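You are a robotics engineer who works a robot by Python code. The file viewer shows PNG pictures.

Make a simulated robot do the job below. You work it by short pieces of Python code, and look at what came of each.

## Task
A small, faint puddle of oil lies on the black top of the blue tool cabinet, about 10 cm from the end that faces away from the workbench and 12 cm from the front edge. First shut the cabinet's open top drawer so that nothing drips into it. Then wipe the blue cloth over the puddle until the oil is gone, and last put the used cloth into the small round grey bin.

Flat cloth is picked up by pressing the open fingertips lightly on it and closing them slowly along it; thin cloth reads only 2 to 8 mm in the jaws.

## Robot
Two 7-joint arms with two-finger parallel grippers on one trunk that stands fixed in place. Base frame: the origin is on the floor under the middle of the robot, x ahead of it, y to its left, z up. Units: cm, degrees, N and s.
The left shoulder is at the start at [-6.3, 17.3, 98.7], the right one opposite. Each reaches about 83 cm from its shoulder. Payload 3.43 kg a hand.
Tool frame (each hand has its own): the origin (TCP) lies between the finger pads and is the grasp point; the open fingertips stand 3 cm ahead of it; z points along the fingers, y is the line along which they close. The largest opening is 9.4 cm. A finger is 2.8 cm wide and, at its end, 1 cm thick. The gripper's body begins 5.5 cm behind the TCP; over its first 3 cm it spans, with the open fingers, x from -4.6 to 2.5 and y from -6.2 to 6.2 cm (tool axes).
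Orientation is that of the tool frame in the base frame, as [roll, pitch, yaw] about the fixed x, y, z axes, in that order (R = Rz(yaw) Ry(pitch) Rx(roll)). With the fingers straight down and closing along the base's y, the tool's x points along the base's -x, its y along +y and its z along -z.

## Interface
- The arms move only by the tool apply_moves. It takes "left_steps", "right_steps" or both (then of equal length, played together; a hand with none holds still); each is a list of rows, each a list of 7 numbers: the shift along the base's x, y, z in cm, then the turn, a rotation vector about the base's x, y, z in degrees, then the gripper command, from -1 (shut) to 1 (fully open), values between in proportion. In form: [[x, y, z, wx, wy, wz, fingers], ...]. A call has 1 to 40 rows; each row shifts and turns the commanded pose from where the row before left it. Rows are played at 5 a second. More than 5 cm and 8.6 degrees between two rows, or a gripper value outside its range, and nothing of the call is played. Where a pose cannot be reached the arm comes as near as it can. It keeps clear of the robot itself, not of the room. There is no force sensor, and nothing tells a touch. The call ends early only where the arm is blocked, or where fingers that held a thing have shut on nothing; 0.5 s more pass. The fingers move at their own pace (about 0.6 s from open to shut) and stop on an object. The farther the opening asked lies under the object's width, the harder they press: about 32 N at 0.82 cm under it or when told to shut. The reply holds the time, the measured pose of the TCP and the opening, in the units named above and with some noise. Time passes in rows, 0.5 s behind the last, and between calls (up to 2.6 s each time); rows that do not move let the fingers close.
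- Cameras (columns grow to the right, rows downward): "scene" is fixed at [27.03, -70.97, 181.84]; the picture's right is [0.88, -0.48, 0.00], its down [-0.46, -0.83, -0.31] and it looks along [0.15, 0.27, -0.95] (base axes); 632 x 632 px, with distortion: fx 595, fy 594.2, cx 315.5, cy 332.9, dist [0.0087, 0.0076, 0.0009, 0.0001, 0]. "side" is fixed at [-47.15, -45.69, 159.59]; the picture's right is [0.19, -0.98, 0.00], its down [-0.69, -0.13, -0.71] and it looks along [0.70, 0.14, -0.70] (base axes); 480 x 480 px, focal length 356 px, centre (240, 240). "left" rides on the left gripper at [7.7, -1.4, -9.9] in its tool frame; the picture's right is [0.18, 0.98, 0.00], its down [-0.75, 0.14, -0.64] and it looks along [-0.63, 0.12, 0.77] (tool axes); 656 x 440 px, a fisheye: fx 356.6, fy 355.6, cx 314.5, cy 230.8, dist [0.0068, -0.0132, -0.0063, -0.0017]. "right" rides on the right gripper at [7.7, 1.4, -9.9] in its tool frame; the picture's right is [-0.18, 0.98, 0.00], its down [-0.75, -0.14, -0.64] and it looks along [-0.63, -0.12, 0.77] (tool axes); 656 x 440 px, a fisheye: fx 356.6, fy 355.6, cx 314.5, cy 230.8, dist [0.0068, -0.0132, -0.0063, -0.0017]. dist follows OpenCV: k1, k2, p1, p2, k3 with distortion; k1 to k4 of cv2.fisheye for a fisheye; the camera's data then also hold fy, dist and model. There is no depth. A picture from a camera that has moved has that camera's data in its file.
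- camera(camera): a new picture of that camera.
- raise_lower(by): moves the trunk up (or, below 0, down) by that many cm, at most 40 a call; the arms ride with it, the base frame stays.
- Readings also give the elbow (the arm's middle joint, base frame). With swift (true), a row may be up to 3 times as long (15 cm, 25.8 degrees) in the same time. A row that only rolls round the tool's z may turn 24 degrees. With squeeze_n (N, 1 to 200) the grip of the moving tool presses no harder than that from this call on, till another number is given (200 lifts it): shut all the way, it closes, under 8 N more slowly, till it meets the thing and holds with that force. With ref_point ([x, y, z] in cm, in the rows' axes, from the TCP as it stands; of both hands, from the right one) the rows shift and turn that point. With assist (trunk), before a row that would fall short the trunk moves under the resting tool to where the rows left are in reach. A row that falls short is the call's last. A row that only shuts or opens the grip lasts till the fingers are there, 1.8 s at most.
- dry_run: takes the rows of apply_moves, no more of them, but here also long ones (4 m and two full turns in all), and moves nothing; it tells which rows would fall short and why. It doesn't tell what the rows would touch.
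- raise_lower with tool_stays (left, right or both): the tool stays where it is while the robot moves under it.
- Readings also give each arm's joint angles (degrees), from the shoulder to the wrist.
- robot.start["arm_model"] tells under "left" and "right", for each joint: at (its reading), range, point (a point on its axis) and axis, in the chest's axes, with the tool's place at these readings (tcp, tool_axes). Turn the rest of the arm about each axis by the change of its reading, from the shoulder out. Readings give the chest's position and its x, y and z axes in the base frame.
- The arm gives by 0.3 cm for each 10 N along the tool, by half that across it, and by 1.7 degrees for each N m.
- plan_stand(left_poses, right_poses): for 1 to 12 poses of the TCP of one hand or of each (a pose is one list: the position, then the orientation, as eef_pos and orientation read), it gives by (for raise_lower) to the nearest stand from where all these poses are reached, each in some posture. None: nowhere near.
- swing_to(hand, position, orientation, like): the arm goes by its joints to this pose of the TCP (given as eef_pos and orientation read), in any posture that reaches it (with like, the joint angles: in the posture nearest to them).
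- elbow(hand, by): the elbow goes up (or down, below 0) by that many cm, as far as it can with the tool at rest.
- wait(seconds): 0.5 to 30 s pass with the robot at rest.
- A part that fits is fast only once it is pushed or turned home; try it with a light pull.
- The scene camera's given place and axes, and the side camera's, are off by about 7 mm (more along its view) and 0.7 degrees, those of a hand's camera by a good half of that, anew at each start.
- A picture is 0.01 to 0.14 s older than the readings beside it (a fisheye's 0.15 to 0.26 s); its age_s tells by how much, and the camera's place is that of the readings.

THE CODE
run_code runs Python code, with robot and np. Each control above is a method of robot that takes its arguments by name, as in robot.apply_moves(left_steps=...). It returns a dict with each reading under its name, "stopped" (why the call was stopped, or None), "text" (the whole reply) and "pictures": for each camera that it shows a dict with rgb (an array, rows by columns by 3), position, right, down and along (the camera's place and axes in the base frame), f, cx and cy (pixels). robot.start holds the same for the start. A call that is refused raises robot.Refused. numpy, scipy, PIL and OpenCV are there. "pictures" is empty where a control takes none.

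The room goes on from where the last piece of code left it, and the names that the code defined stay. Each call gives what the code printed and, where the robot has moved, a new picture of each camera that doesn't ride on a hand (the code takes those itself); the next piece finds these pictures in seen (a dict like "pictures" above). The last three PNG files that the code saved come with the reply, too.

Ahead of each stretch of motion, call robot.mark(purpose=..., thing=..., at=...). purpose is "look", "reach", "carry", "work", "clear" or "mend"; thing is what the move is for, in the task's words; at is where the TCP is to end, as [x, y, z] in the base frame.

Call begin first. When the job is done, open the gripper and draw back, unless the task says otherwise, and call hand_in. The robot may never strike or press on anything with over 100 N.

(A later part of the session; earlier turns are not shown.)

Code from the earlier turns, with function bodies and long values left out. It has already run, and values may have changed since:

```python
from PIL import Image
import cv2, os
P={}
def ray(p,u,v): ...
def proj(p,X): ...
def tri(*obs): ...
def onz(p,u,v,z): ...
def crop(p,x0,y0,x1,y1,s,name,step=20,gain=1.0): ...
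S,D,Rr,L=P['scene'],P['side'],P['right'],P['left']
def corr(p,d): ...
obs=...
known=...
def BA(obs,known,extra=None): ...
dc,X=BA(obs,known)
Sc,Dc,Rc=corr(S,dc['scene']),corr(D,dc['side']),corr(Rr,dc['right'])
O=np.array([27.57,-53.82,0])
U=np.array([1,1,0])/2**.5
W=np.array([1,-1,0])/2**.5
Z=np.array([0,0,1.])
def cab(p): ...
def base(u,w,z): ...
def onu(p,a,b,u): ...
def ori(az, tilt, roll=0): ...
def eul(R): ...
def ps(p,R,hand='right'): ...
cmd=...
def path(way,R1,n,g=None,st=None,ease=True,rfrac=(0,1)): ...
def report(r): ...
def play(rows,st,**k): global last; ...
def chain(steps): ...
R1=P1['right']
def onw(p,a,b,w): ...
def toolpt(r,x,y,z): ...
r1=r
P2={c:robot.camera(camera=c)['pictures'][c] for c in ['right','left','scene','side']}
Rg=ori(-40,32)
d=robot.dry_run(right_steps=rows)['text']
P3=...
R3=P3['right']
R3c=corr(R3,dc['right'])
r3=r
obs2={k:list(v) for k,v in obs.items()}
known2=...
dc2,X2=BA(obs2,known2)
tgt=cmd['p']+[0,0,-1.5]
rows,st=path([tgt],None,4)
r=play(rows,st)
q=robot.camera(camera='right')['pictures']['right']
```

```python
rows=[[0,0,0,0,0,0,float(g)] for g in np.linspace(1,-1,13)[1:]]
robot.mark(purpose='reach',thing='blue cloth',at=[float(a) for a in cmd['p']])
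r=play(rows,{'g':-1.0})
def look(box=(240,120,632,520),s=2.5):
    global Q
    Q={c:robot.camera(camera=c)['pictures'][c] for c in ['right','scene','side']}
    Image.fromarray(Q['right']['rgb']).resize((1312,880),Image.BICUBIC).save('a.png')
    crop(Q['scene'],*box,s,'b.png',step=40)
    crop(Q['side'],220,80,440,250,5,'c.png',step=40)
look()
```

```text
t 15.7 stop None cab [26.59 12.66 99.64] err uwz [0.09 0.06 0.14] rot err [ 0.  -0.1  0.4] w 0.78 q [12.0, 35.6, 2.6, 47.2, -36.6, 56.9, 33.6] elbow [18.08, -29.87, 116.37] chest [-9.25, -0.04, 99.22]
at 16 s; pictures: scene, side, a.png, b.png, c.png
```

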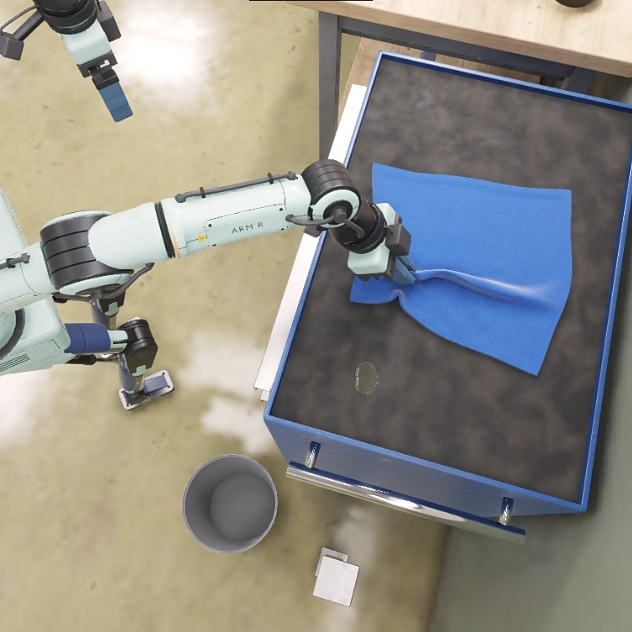

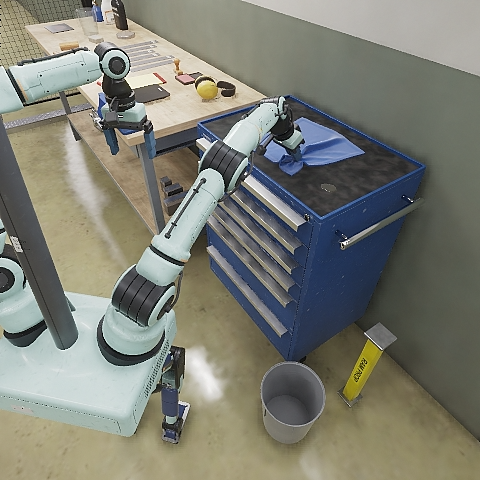

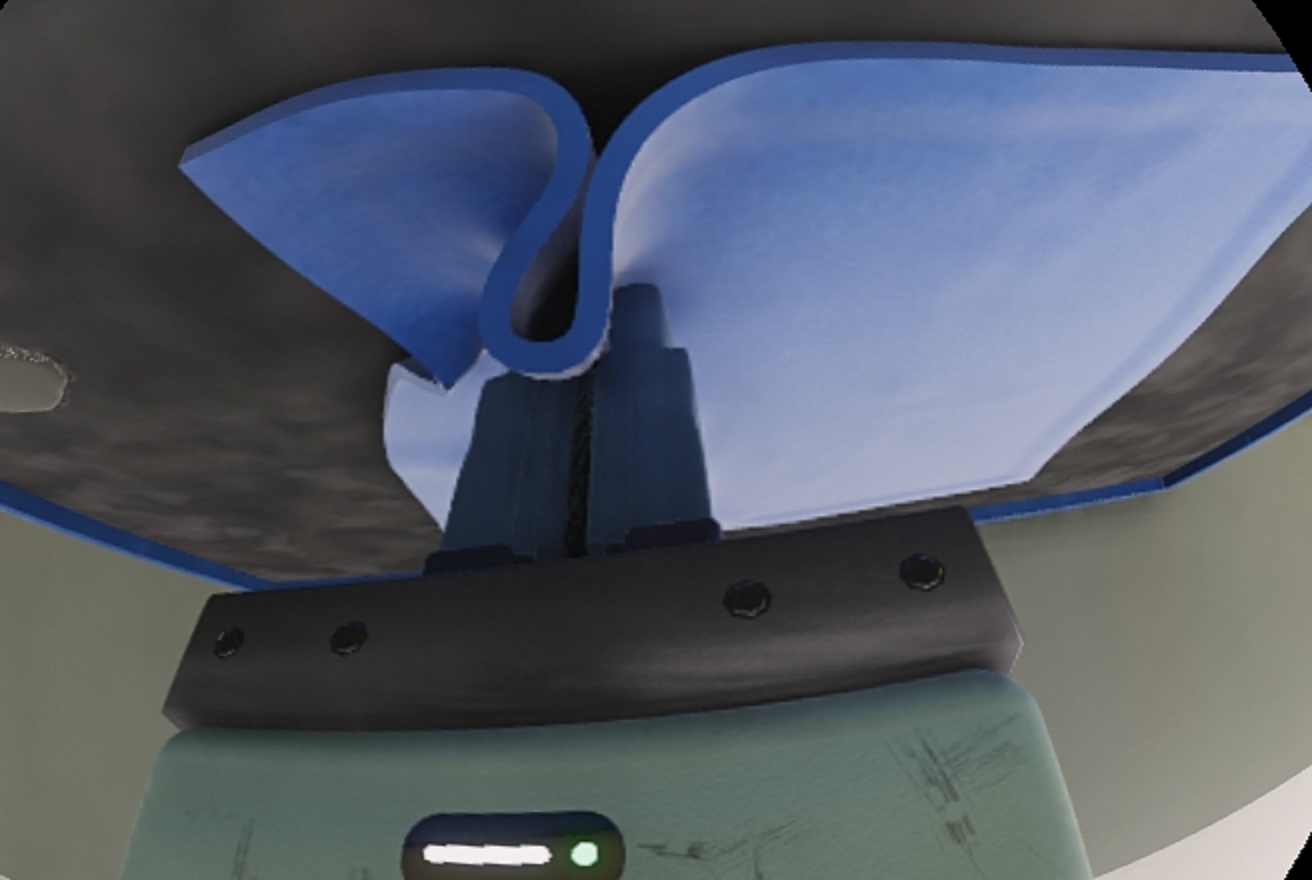

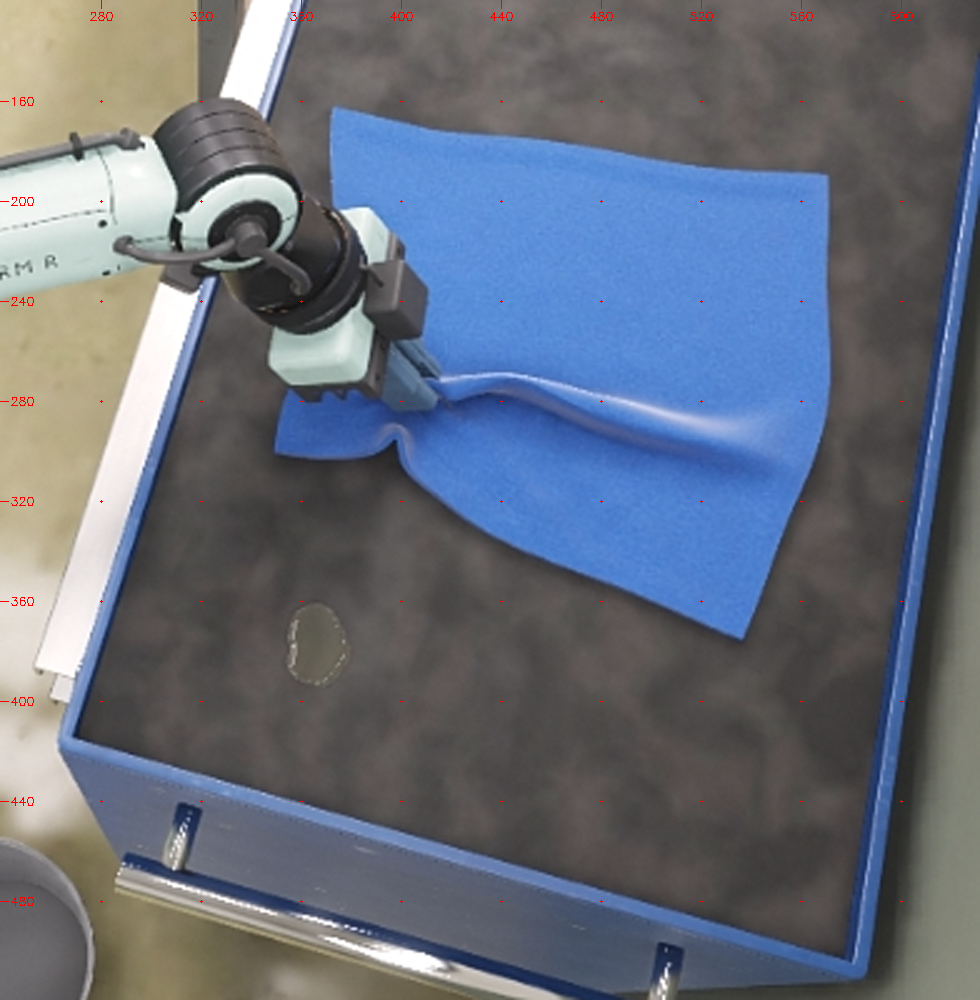

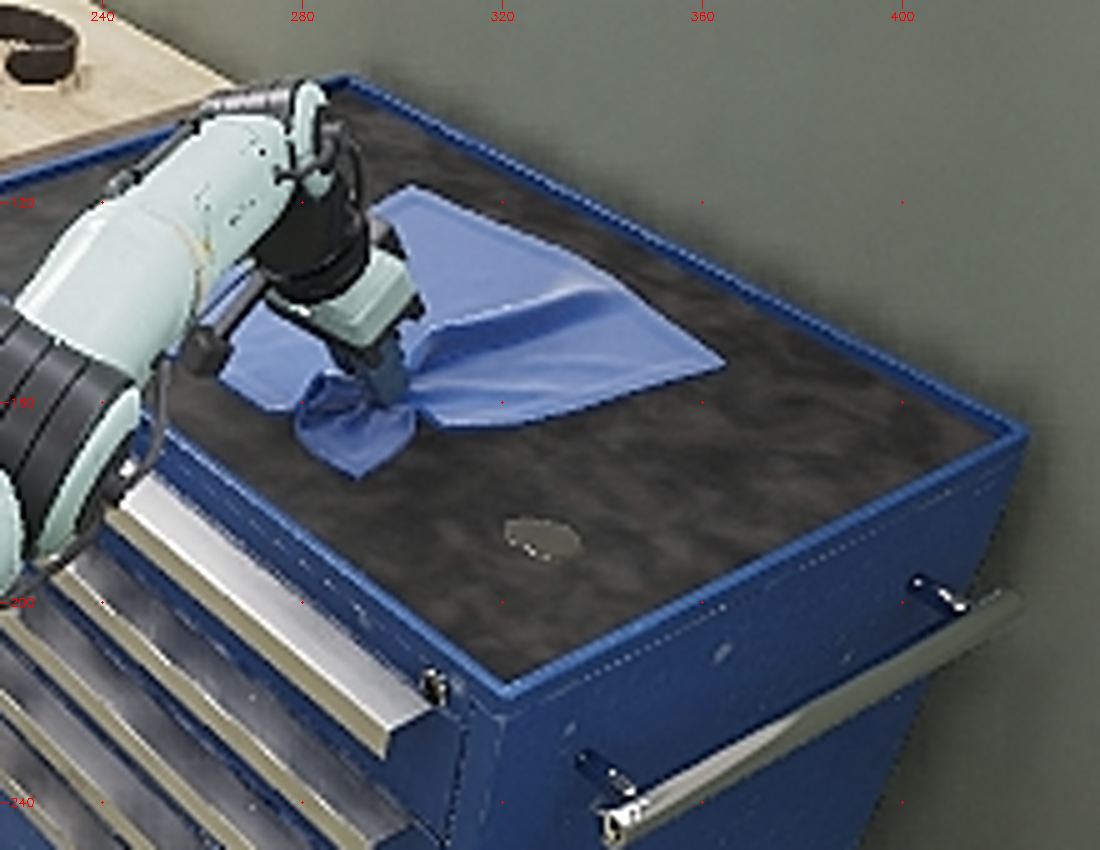

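```python
zw=99.53
rows1,s1=path([base(14,12.7,zw),base(5.8,12.7,zw)],None,14)
rows2,s2=path([base(7.5,11.4,zw),base(12,11.2,zw),base(18.5,11.8,zw)],None,10,st=s1)
rows=rows1+rows2
d=robot.dry_run(right_steps=rows)['text'];print(d)
if d.startswith('every'):
    robot.mark(purpose='work',thing='puddle of oil',at=[float(a) for a in s2['p']])
    r=play(rows,s2)
    look()
```

```text
every row is in reach
t 21.4 stop None cab [18.29 11.79 99.67] err uwz [-0.21 -0.01  0.14] rot err [-0.1 -0.   0.1] w 0.78 q [22.4, 24.0, 6.1, 64.7, -35.3, 48.4, 30.7] elbow [12.66, -32.62, 120.49] chest [-9.26, -0.04, 99.21]
at 21 s; pictures: scene, side, a.png, b.png, c.png
```

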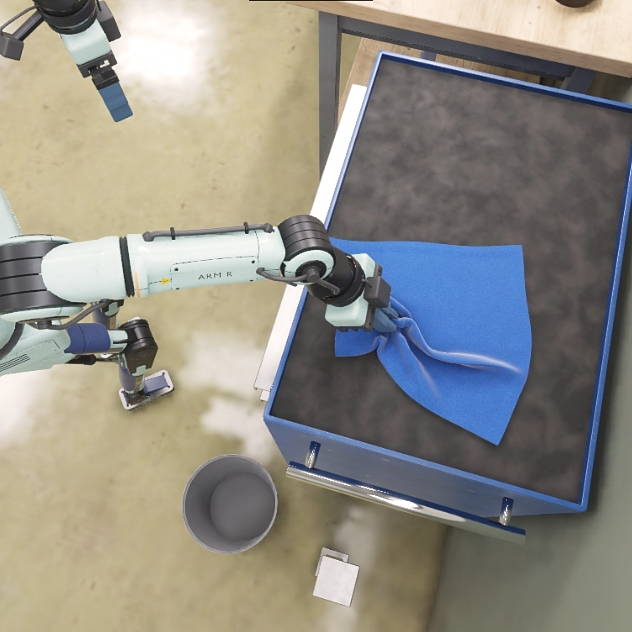

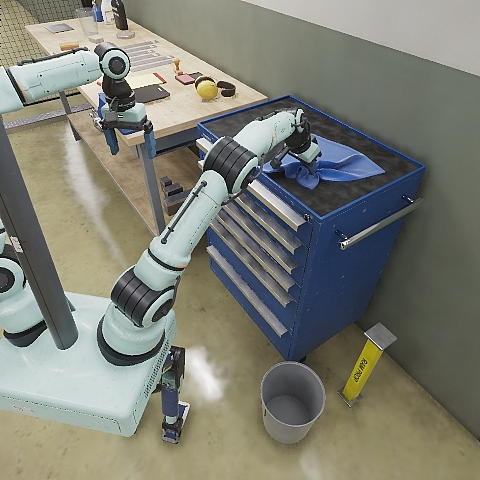

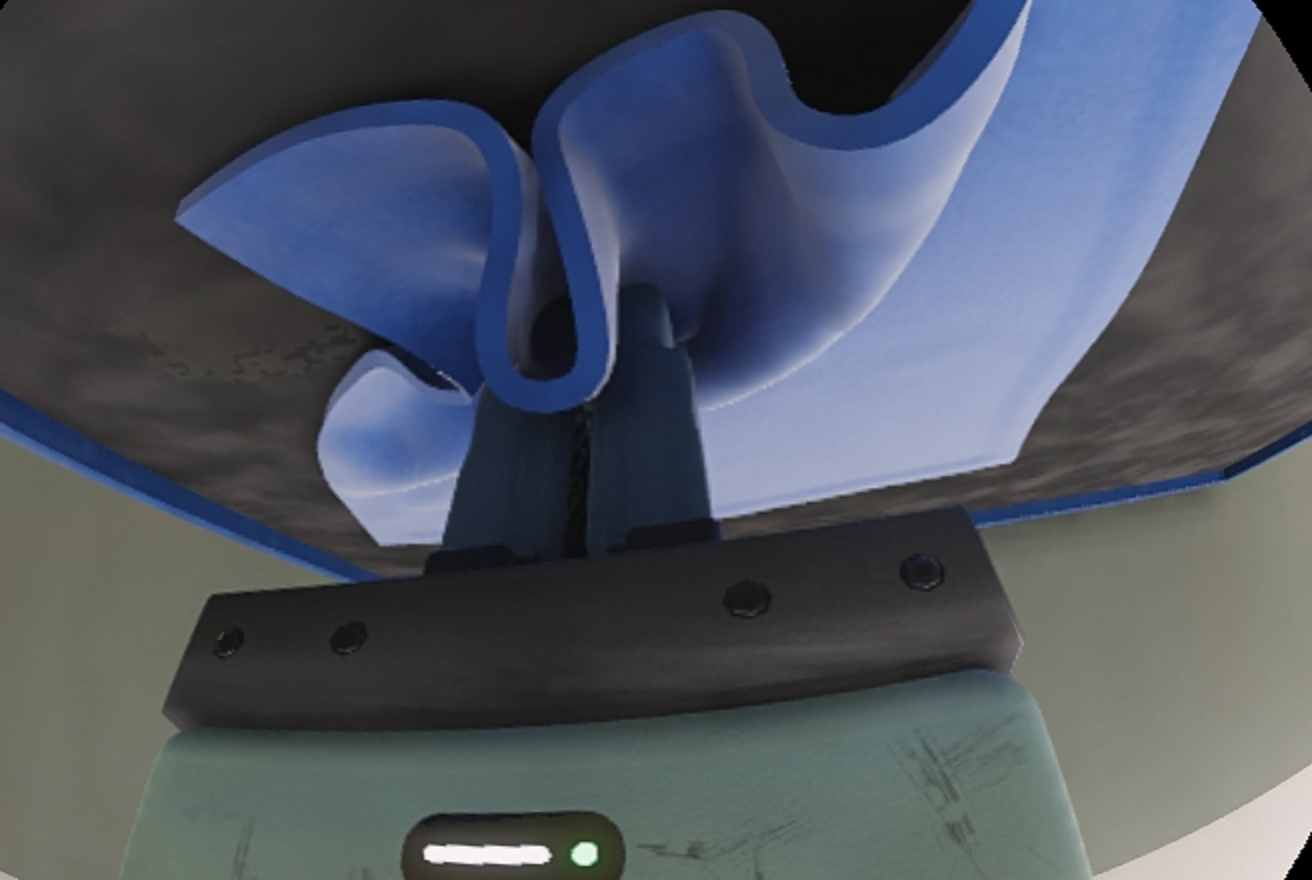

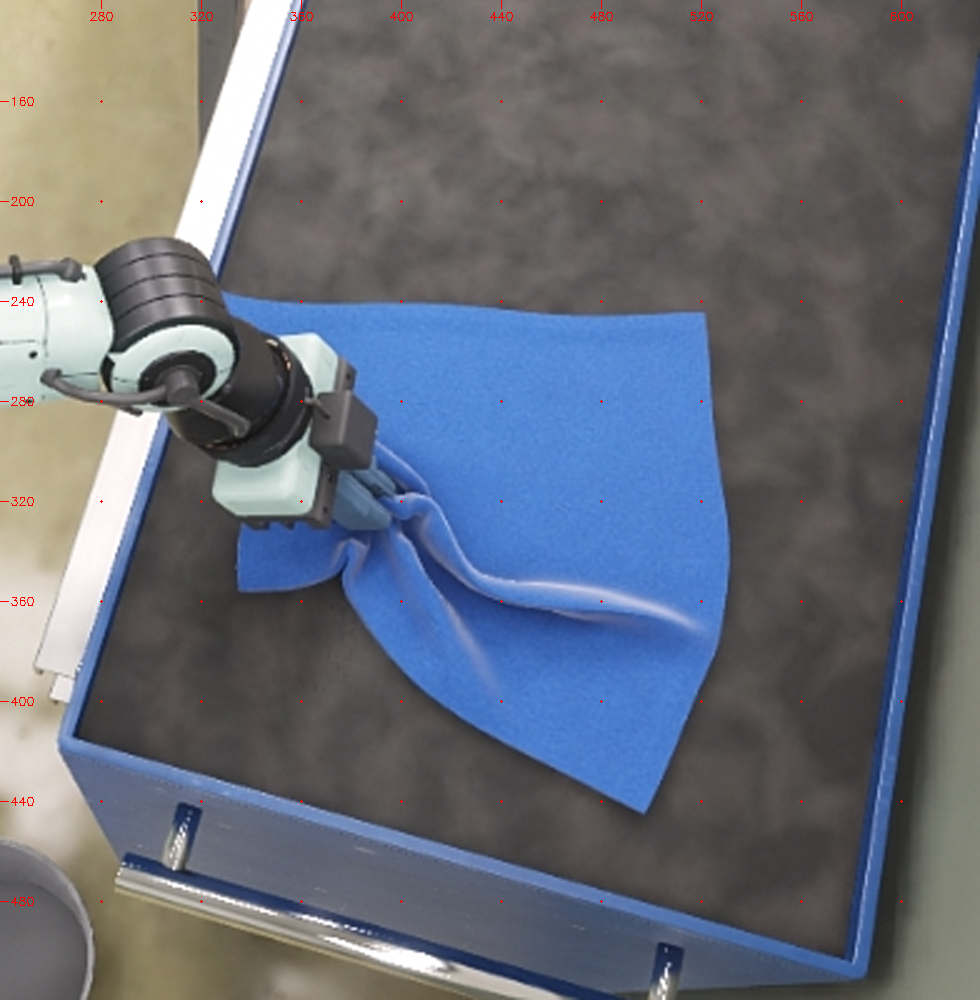

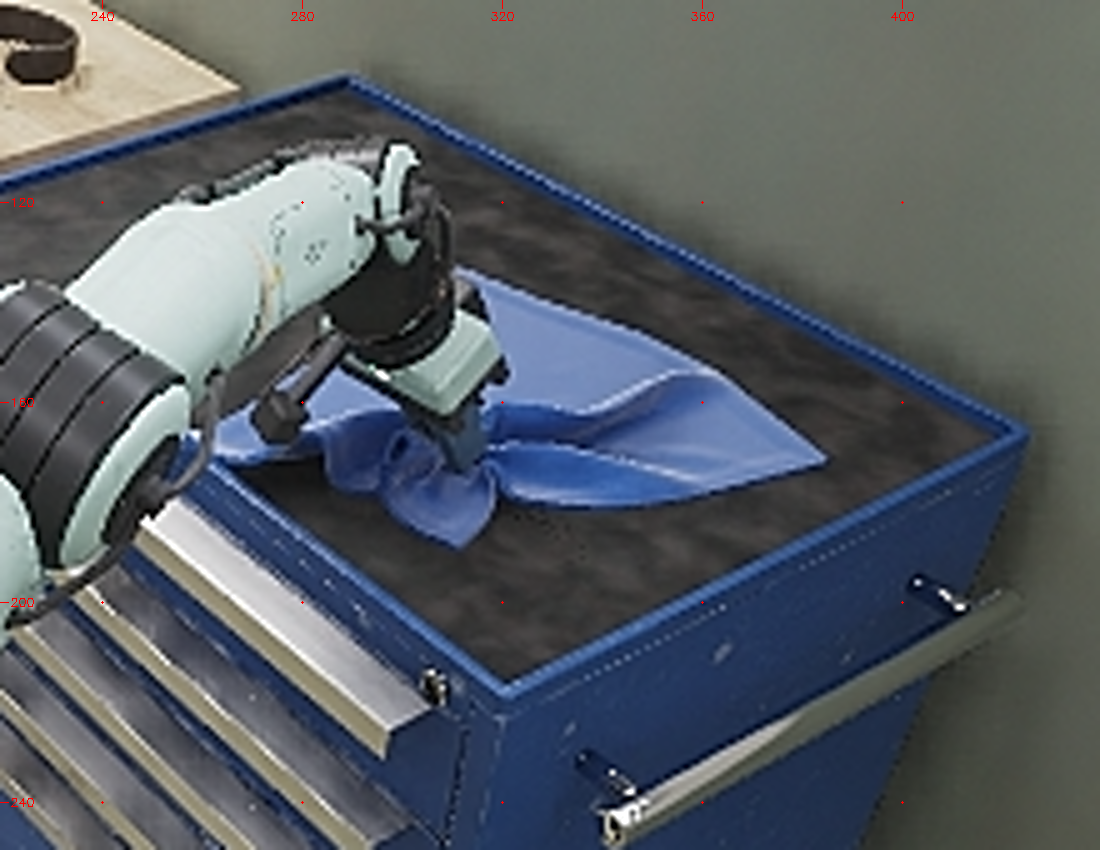

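```python
def avg(c,n=6):
    ps_=[robot.camera(camera=c)['pictures'][c] for _ in range(n)]
    p=dict(ps_[-1]);p['rgb']=np.mean([q['rgb'].astype(np.float32) for q in ps_],0);return p
def ortho(p,c,name,u0=-1,u1=27,w0=2,w1=24,s=36,lo=25,hi=105):
    pc=corr(p,dc2[c])
    uu,ww=np.meshgrid(np.arange(u0,u1,1/s),np.arange(w0,w1,1/s))
    Xs=O+uu.reshape(-1,1)*U+ww.reshape(-1,1)*W+96.1*Z
    m=proj(pc,Xs).reshape(uu.shape+(2,)).astype(np.float32)
    im=cv2.remap(p['rgb'].astype(np.float32),m[...,0],m[...,1],cv2.INTER_CUBIC)
    im=np.clip((im-lo)/(hi-lo)*255,0,255).astype(np.uint8).copy()
    for u in range(u0+1,u1,2):cv2.putText(im,str(u),(int((u-u0)*s)-6,14),0,.45,(255,0,0),1);cv2.line(im,(int((u-u0)*s),16),(int((u-u0)*s),24),(255,0,0))
    for w in range(w0+2,w1,2):cv2.putText(im,str(w),(2,int((w-w0)*s)+4),0,.45,(255,0,0),1)
    Image.fromarray(im).save(name)
ortho(avg('right'),'right','a.png');ortho(avg('scene'),'scene','b.png',lo=45,hi=125);ortho(P['scene'],'scene','c.png',lo=45,hi=125)
```

```text
at 21 s; pictures: a.png, b.png, c.png
```

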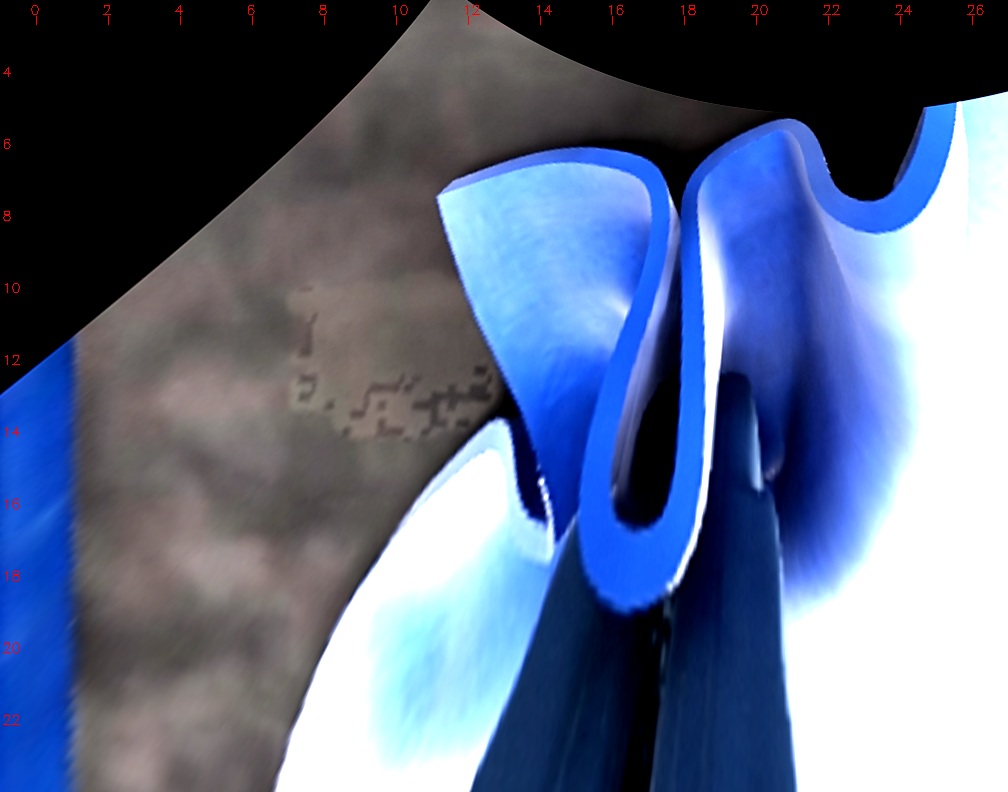

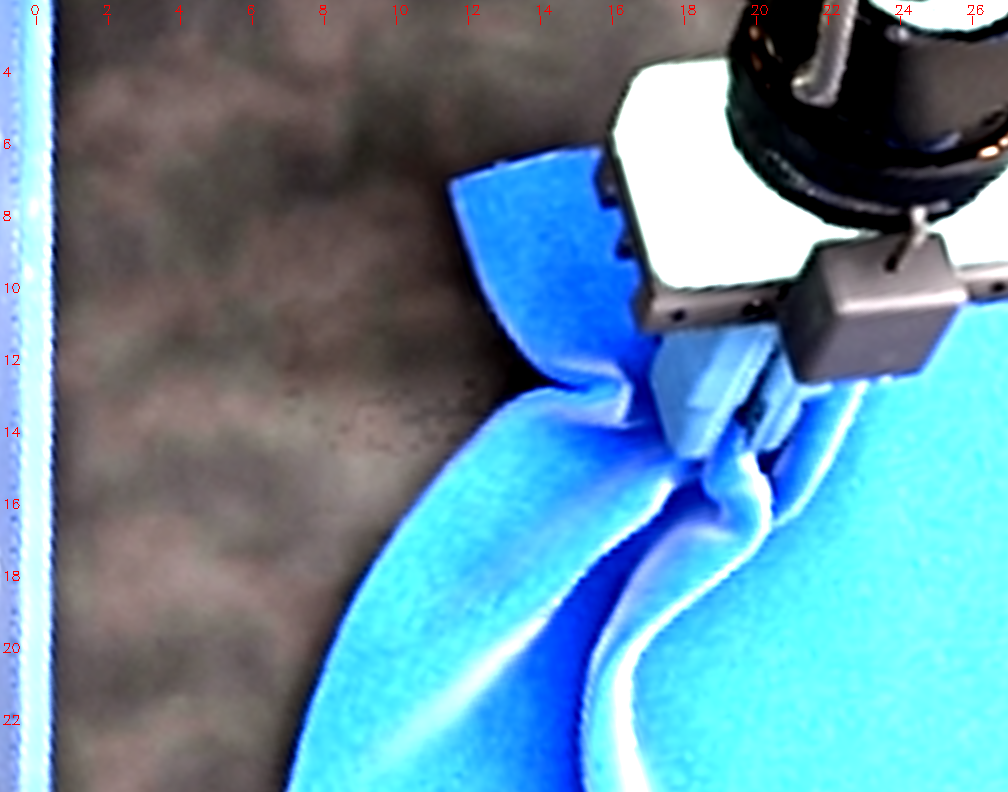

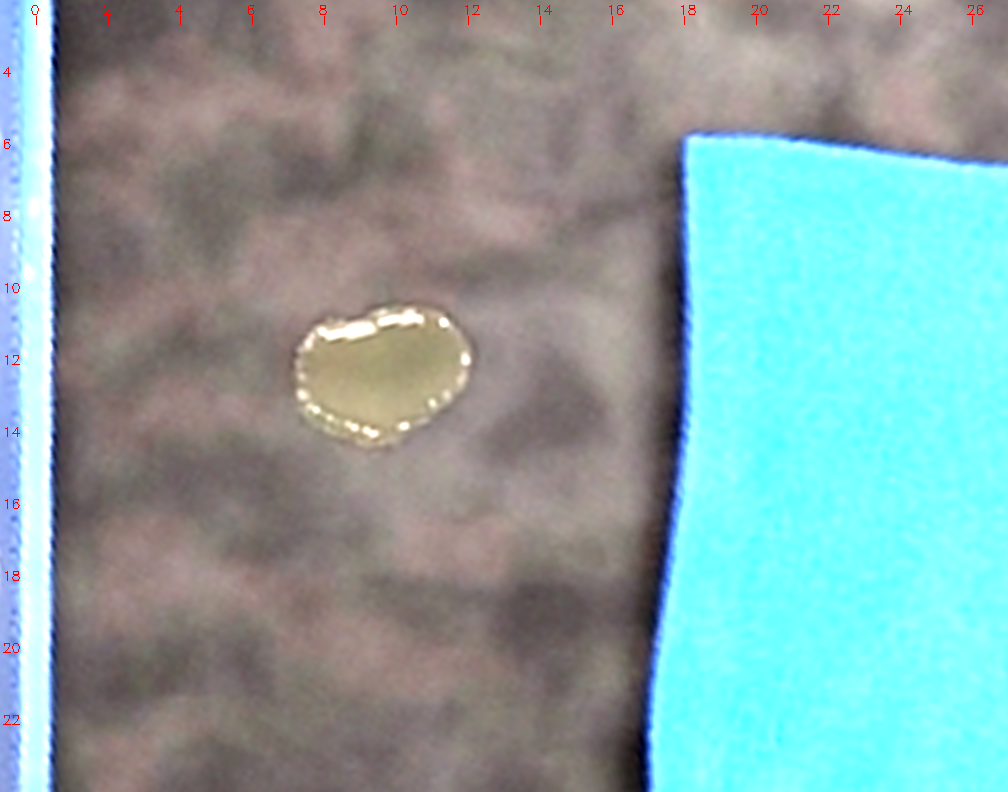

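```python
ra,s1=path([base(14,13.5,zw),base(7,13.6,zw),base(5.2,12.6,zw)],None,10)
rb,s2=path([base(6.5,10.4,zw),base(13,10.2,zw),base(15.8,11.2,zw)],None,9,st=s1)
rc,s3=path([base(13.5,12.6,zw),base(7,12.7,zw),base(5.2,12,zw)],None,9,st=s2)
rd,s4=path([base(7,11.4,zw),base(13,11.4,zw),base(19.5,11.8,zw)],None,10,st=s3)
rows=ra+rb+rc+rd
d=robot.dry_run(right_steps=rows)['text'];print(d)
if d.startswith('every'):
    robot.mark(purpose='work',thing='puddle of oil',at=[float(a) for a in s4['p']])
    r=play(rows,s4)
    A=avg('right');ortho(A,'right','a.png');ortho(avg('scene'),'scene','b.png',lo=45,hi=125)
    Image.fromarray(A['rgb'].astype(np.uint8)).resize((1312,880),Image.BICUBIC).save('c.png')
```

```text
every row is in reach
t 29.4 stop None cab [19.47 11.7  99.66] err uwz [-0.03 -0.1   0.13] rot err [-0.1  0.1  0.1] w 0.79 q [23.3, 25.1, 9.5, 63.6, -38.4, 49.8, 32.9] elbow [12.96, -32.7, 120.02] chest [-9.26, -0.04, 99.25]
at 29 s; pictures: scene, side, a.png, b.png, c.png
```

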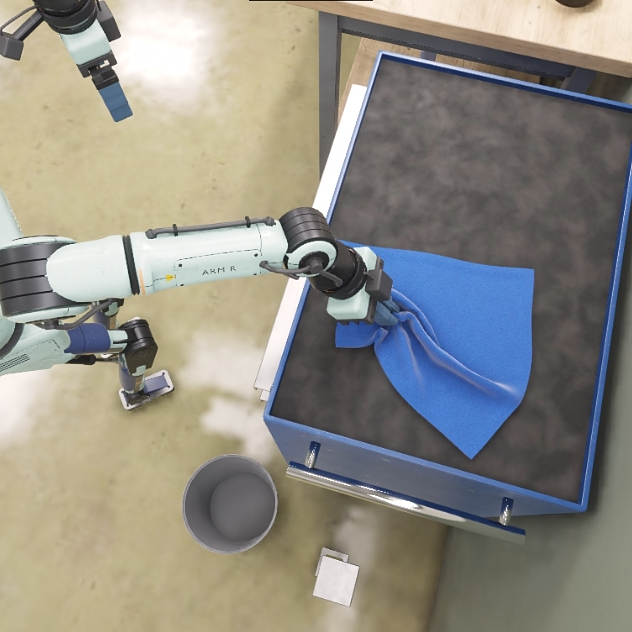

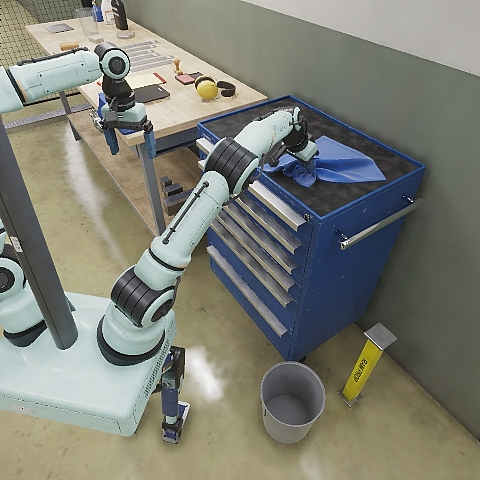

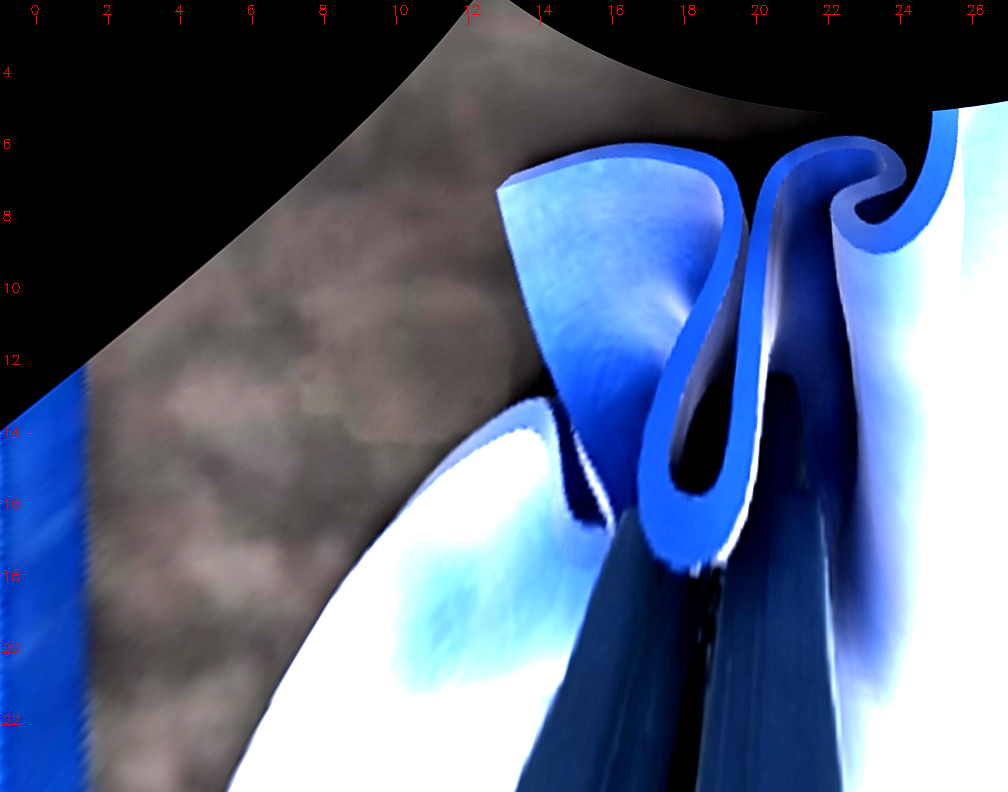

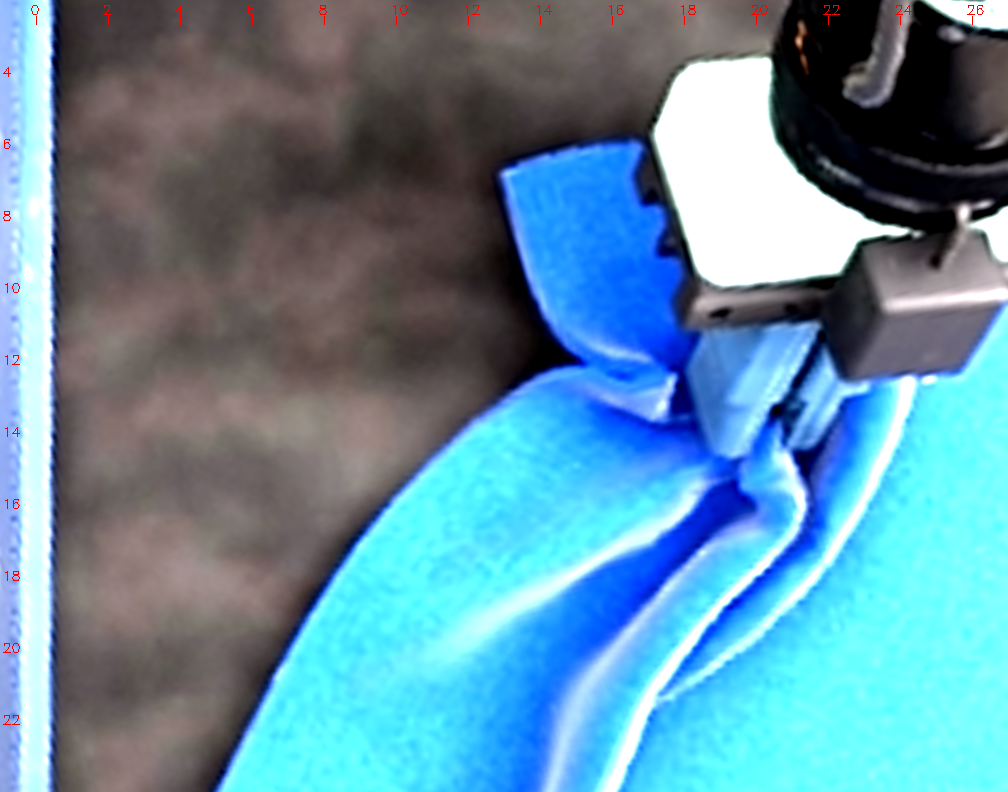

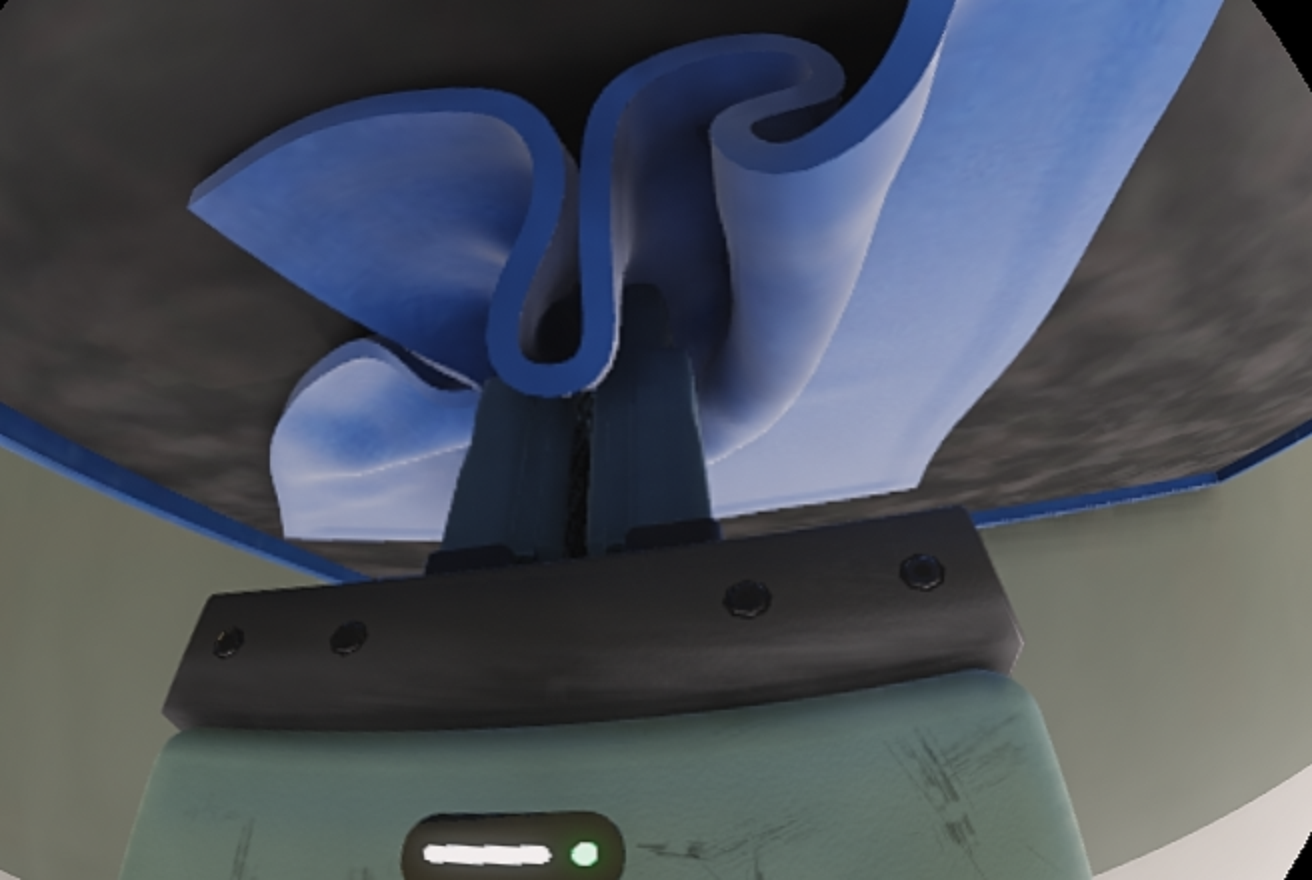

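```python
A2=avg('right',16);ortho(A2,'right','a.png',u0=3,u1=17,w0=6,w1=18,s=70,lo=45,hi=80)
ortho(R3,'right','b.png',u0=3,u1=17,w0=6,w1=18,s=70,lo=40,hi=90)
B2=avg('side',16);ortho(B2,'side','c.png',u0=3,u1=17,w0=6,w1=18,s=50,lo=30,hi=90)
```

```text
at 29 s; pictures: a.png, b.png, c.png
```

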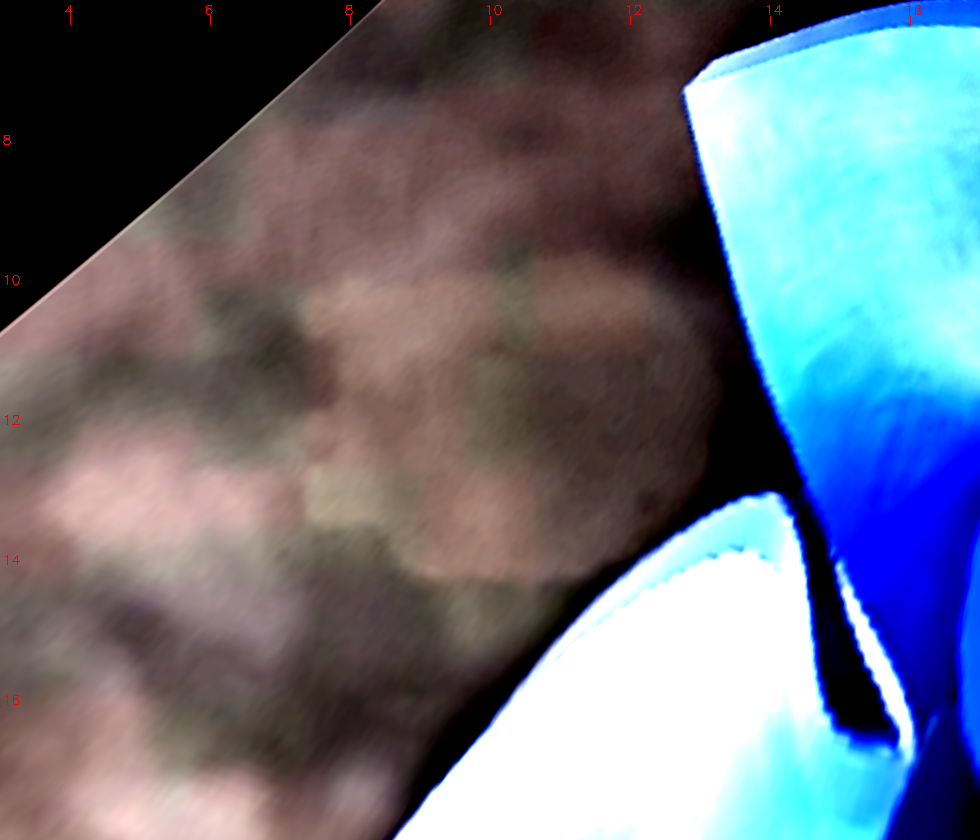

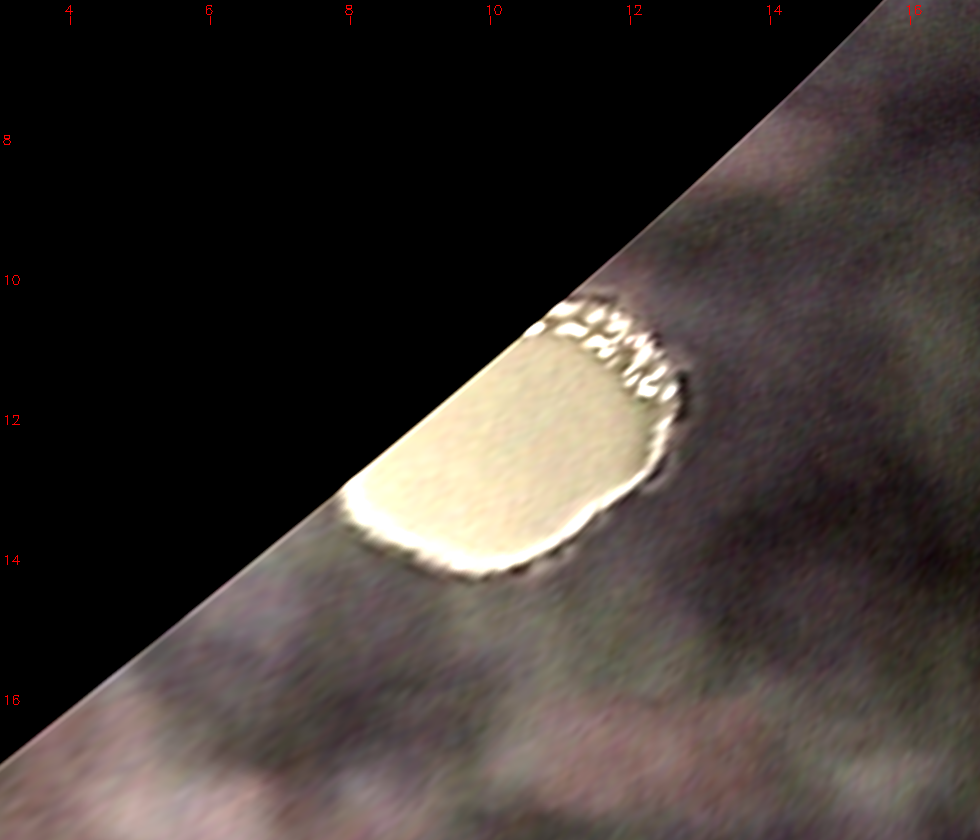

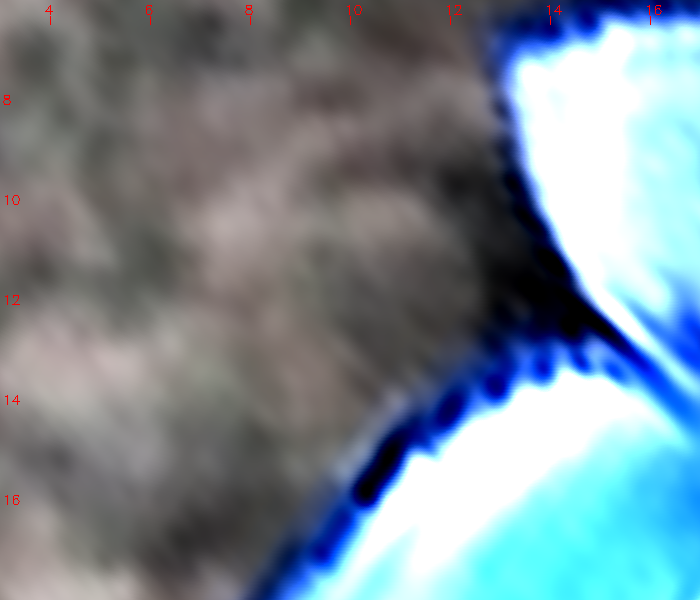

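```python
zw=99.47
ra,s1=path([base(14.5,13.2,zw),base(7,13.3,zw),base(5.0,12.3,zw)],None,10)
rb,s2=path([base(6.3,10.0,zw),base(13,9.9,zw),base(15.8,11.0,zw)],None,9,st=s1)
rc,s3=path([base(13.5,12.2,zw),base(7,12.2,zw),base(5.0,11.6,zw)],None,9,st=s2)
rd,s4=path([base(7,11.0,zw),base(13,11.0,zw),base(19.5,11.8,99.53)],None,10,st=s3)
rows=ra+rb+rc+rd
d=robot.dry_run(right_steps=rows)['text'];print(d)
if d.startswith('every'):
    robot.mark(purpose='work',thing='puddle of oil',at=[float(a) for a in s4['p']])
    r=play(rows,s4)
    A3=avg('right',16);ortho(A3,'right','a.png',u0=3,u1=17,w0=6,w1=18,s=70,lo=45,hi=80)
    ortho(A3,'right','b.png')
    Image.fromarray(A3['rgb'].astype(np.uint8)).resize((1312,880),Image.BICUBIC).save('c.png')
```

```text
every row is in reach
t 37.5 stop None cab [19.4  11.74 99.52] err uwz [-0.1  -0.06 -0.01] rot err [-0.1  0.1  0.2] w 0.79 q [25.2, 25.2, 12.5, 63.5, -40.1, 50.4, 33.5] elbow [12.68, -32.89, 119.9] chest [-9.28, -0.04, 99.19]
at 38 s; pictures: scene, side, a.png, b.png, c.png
```

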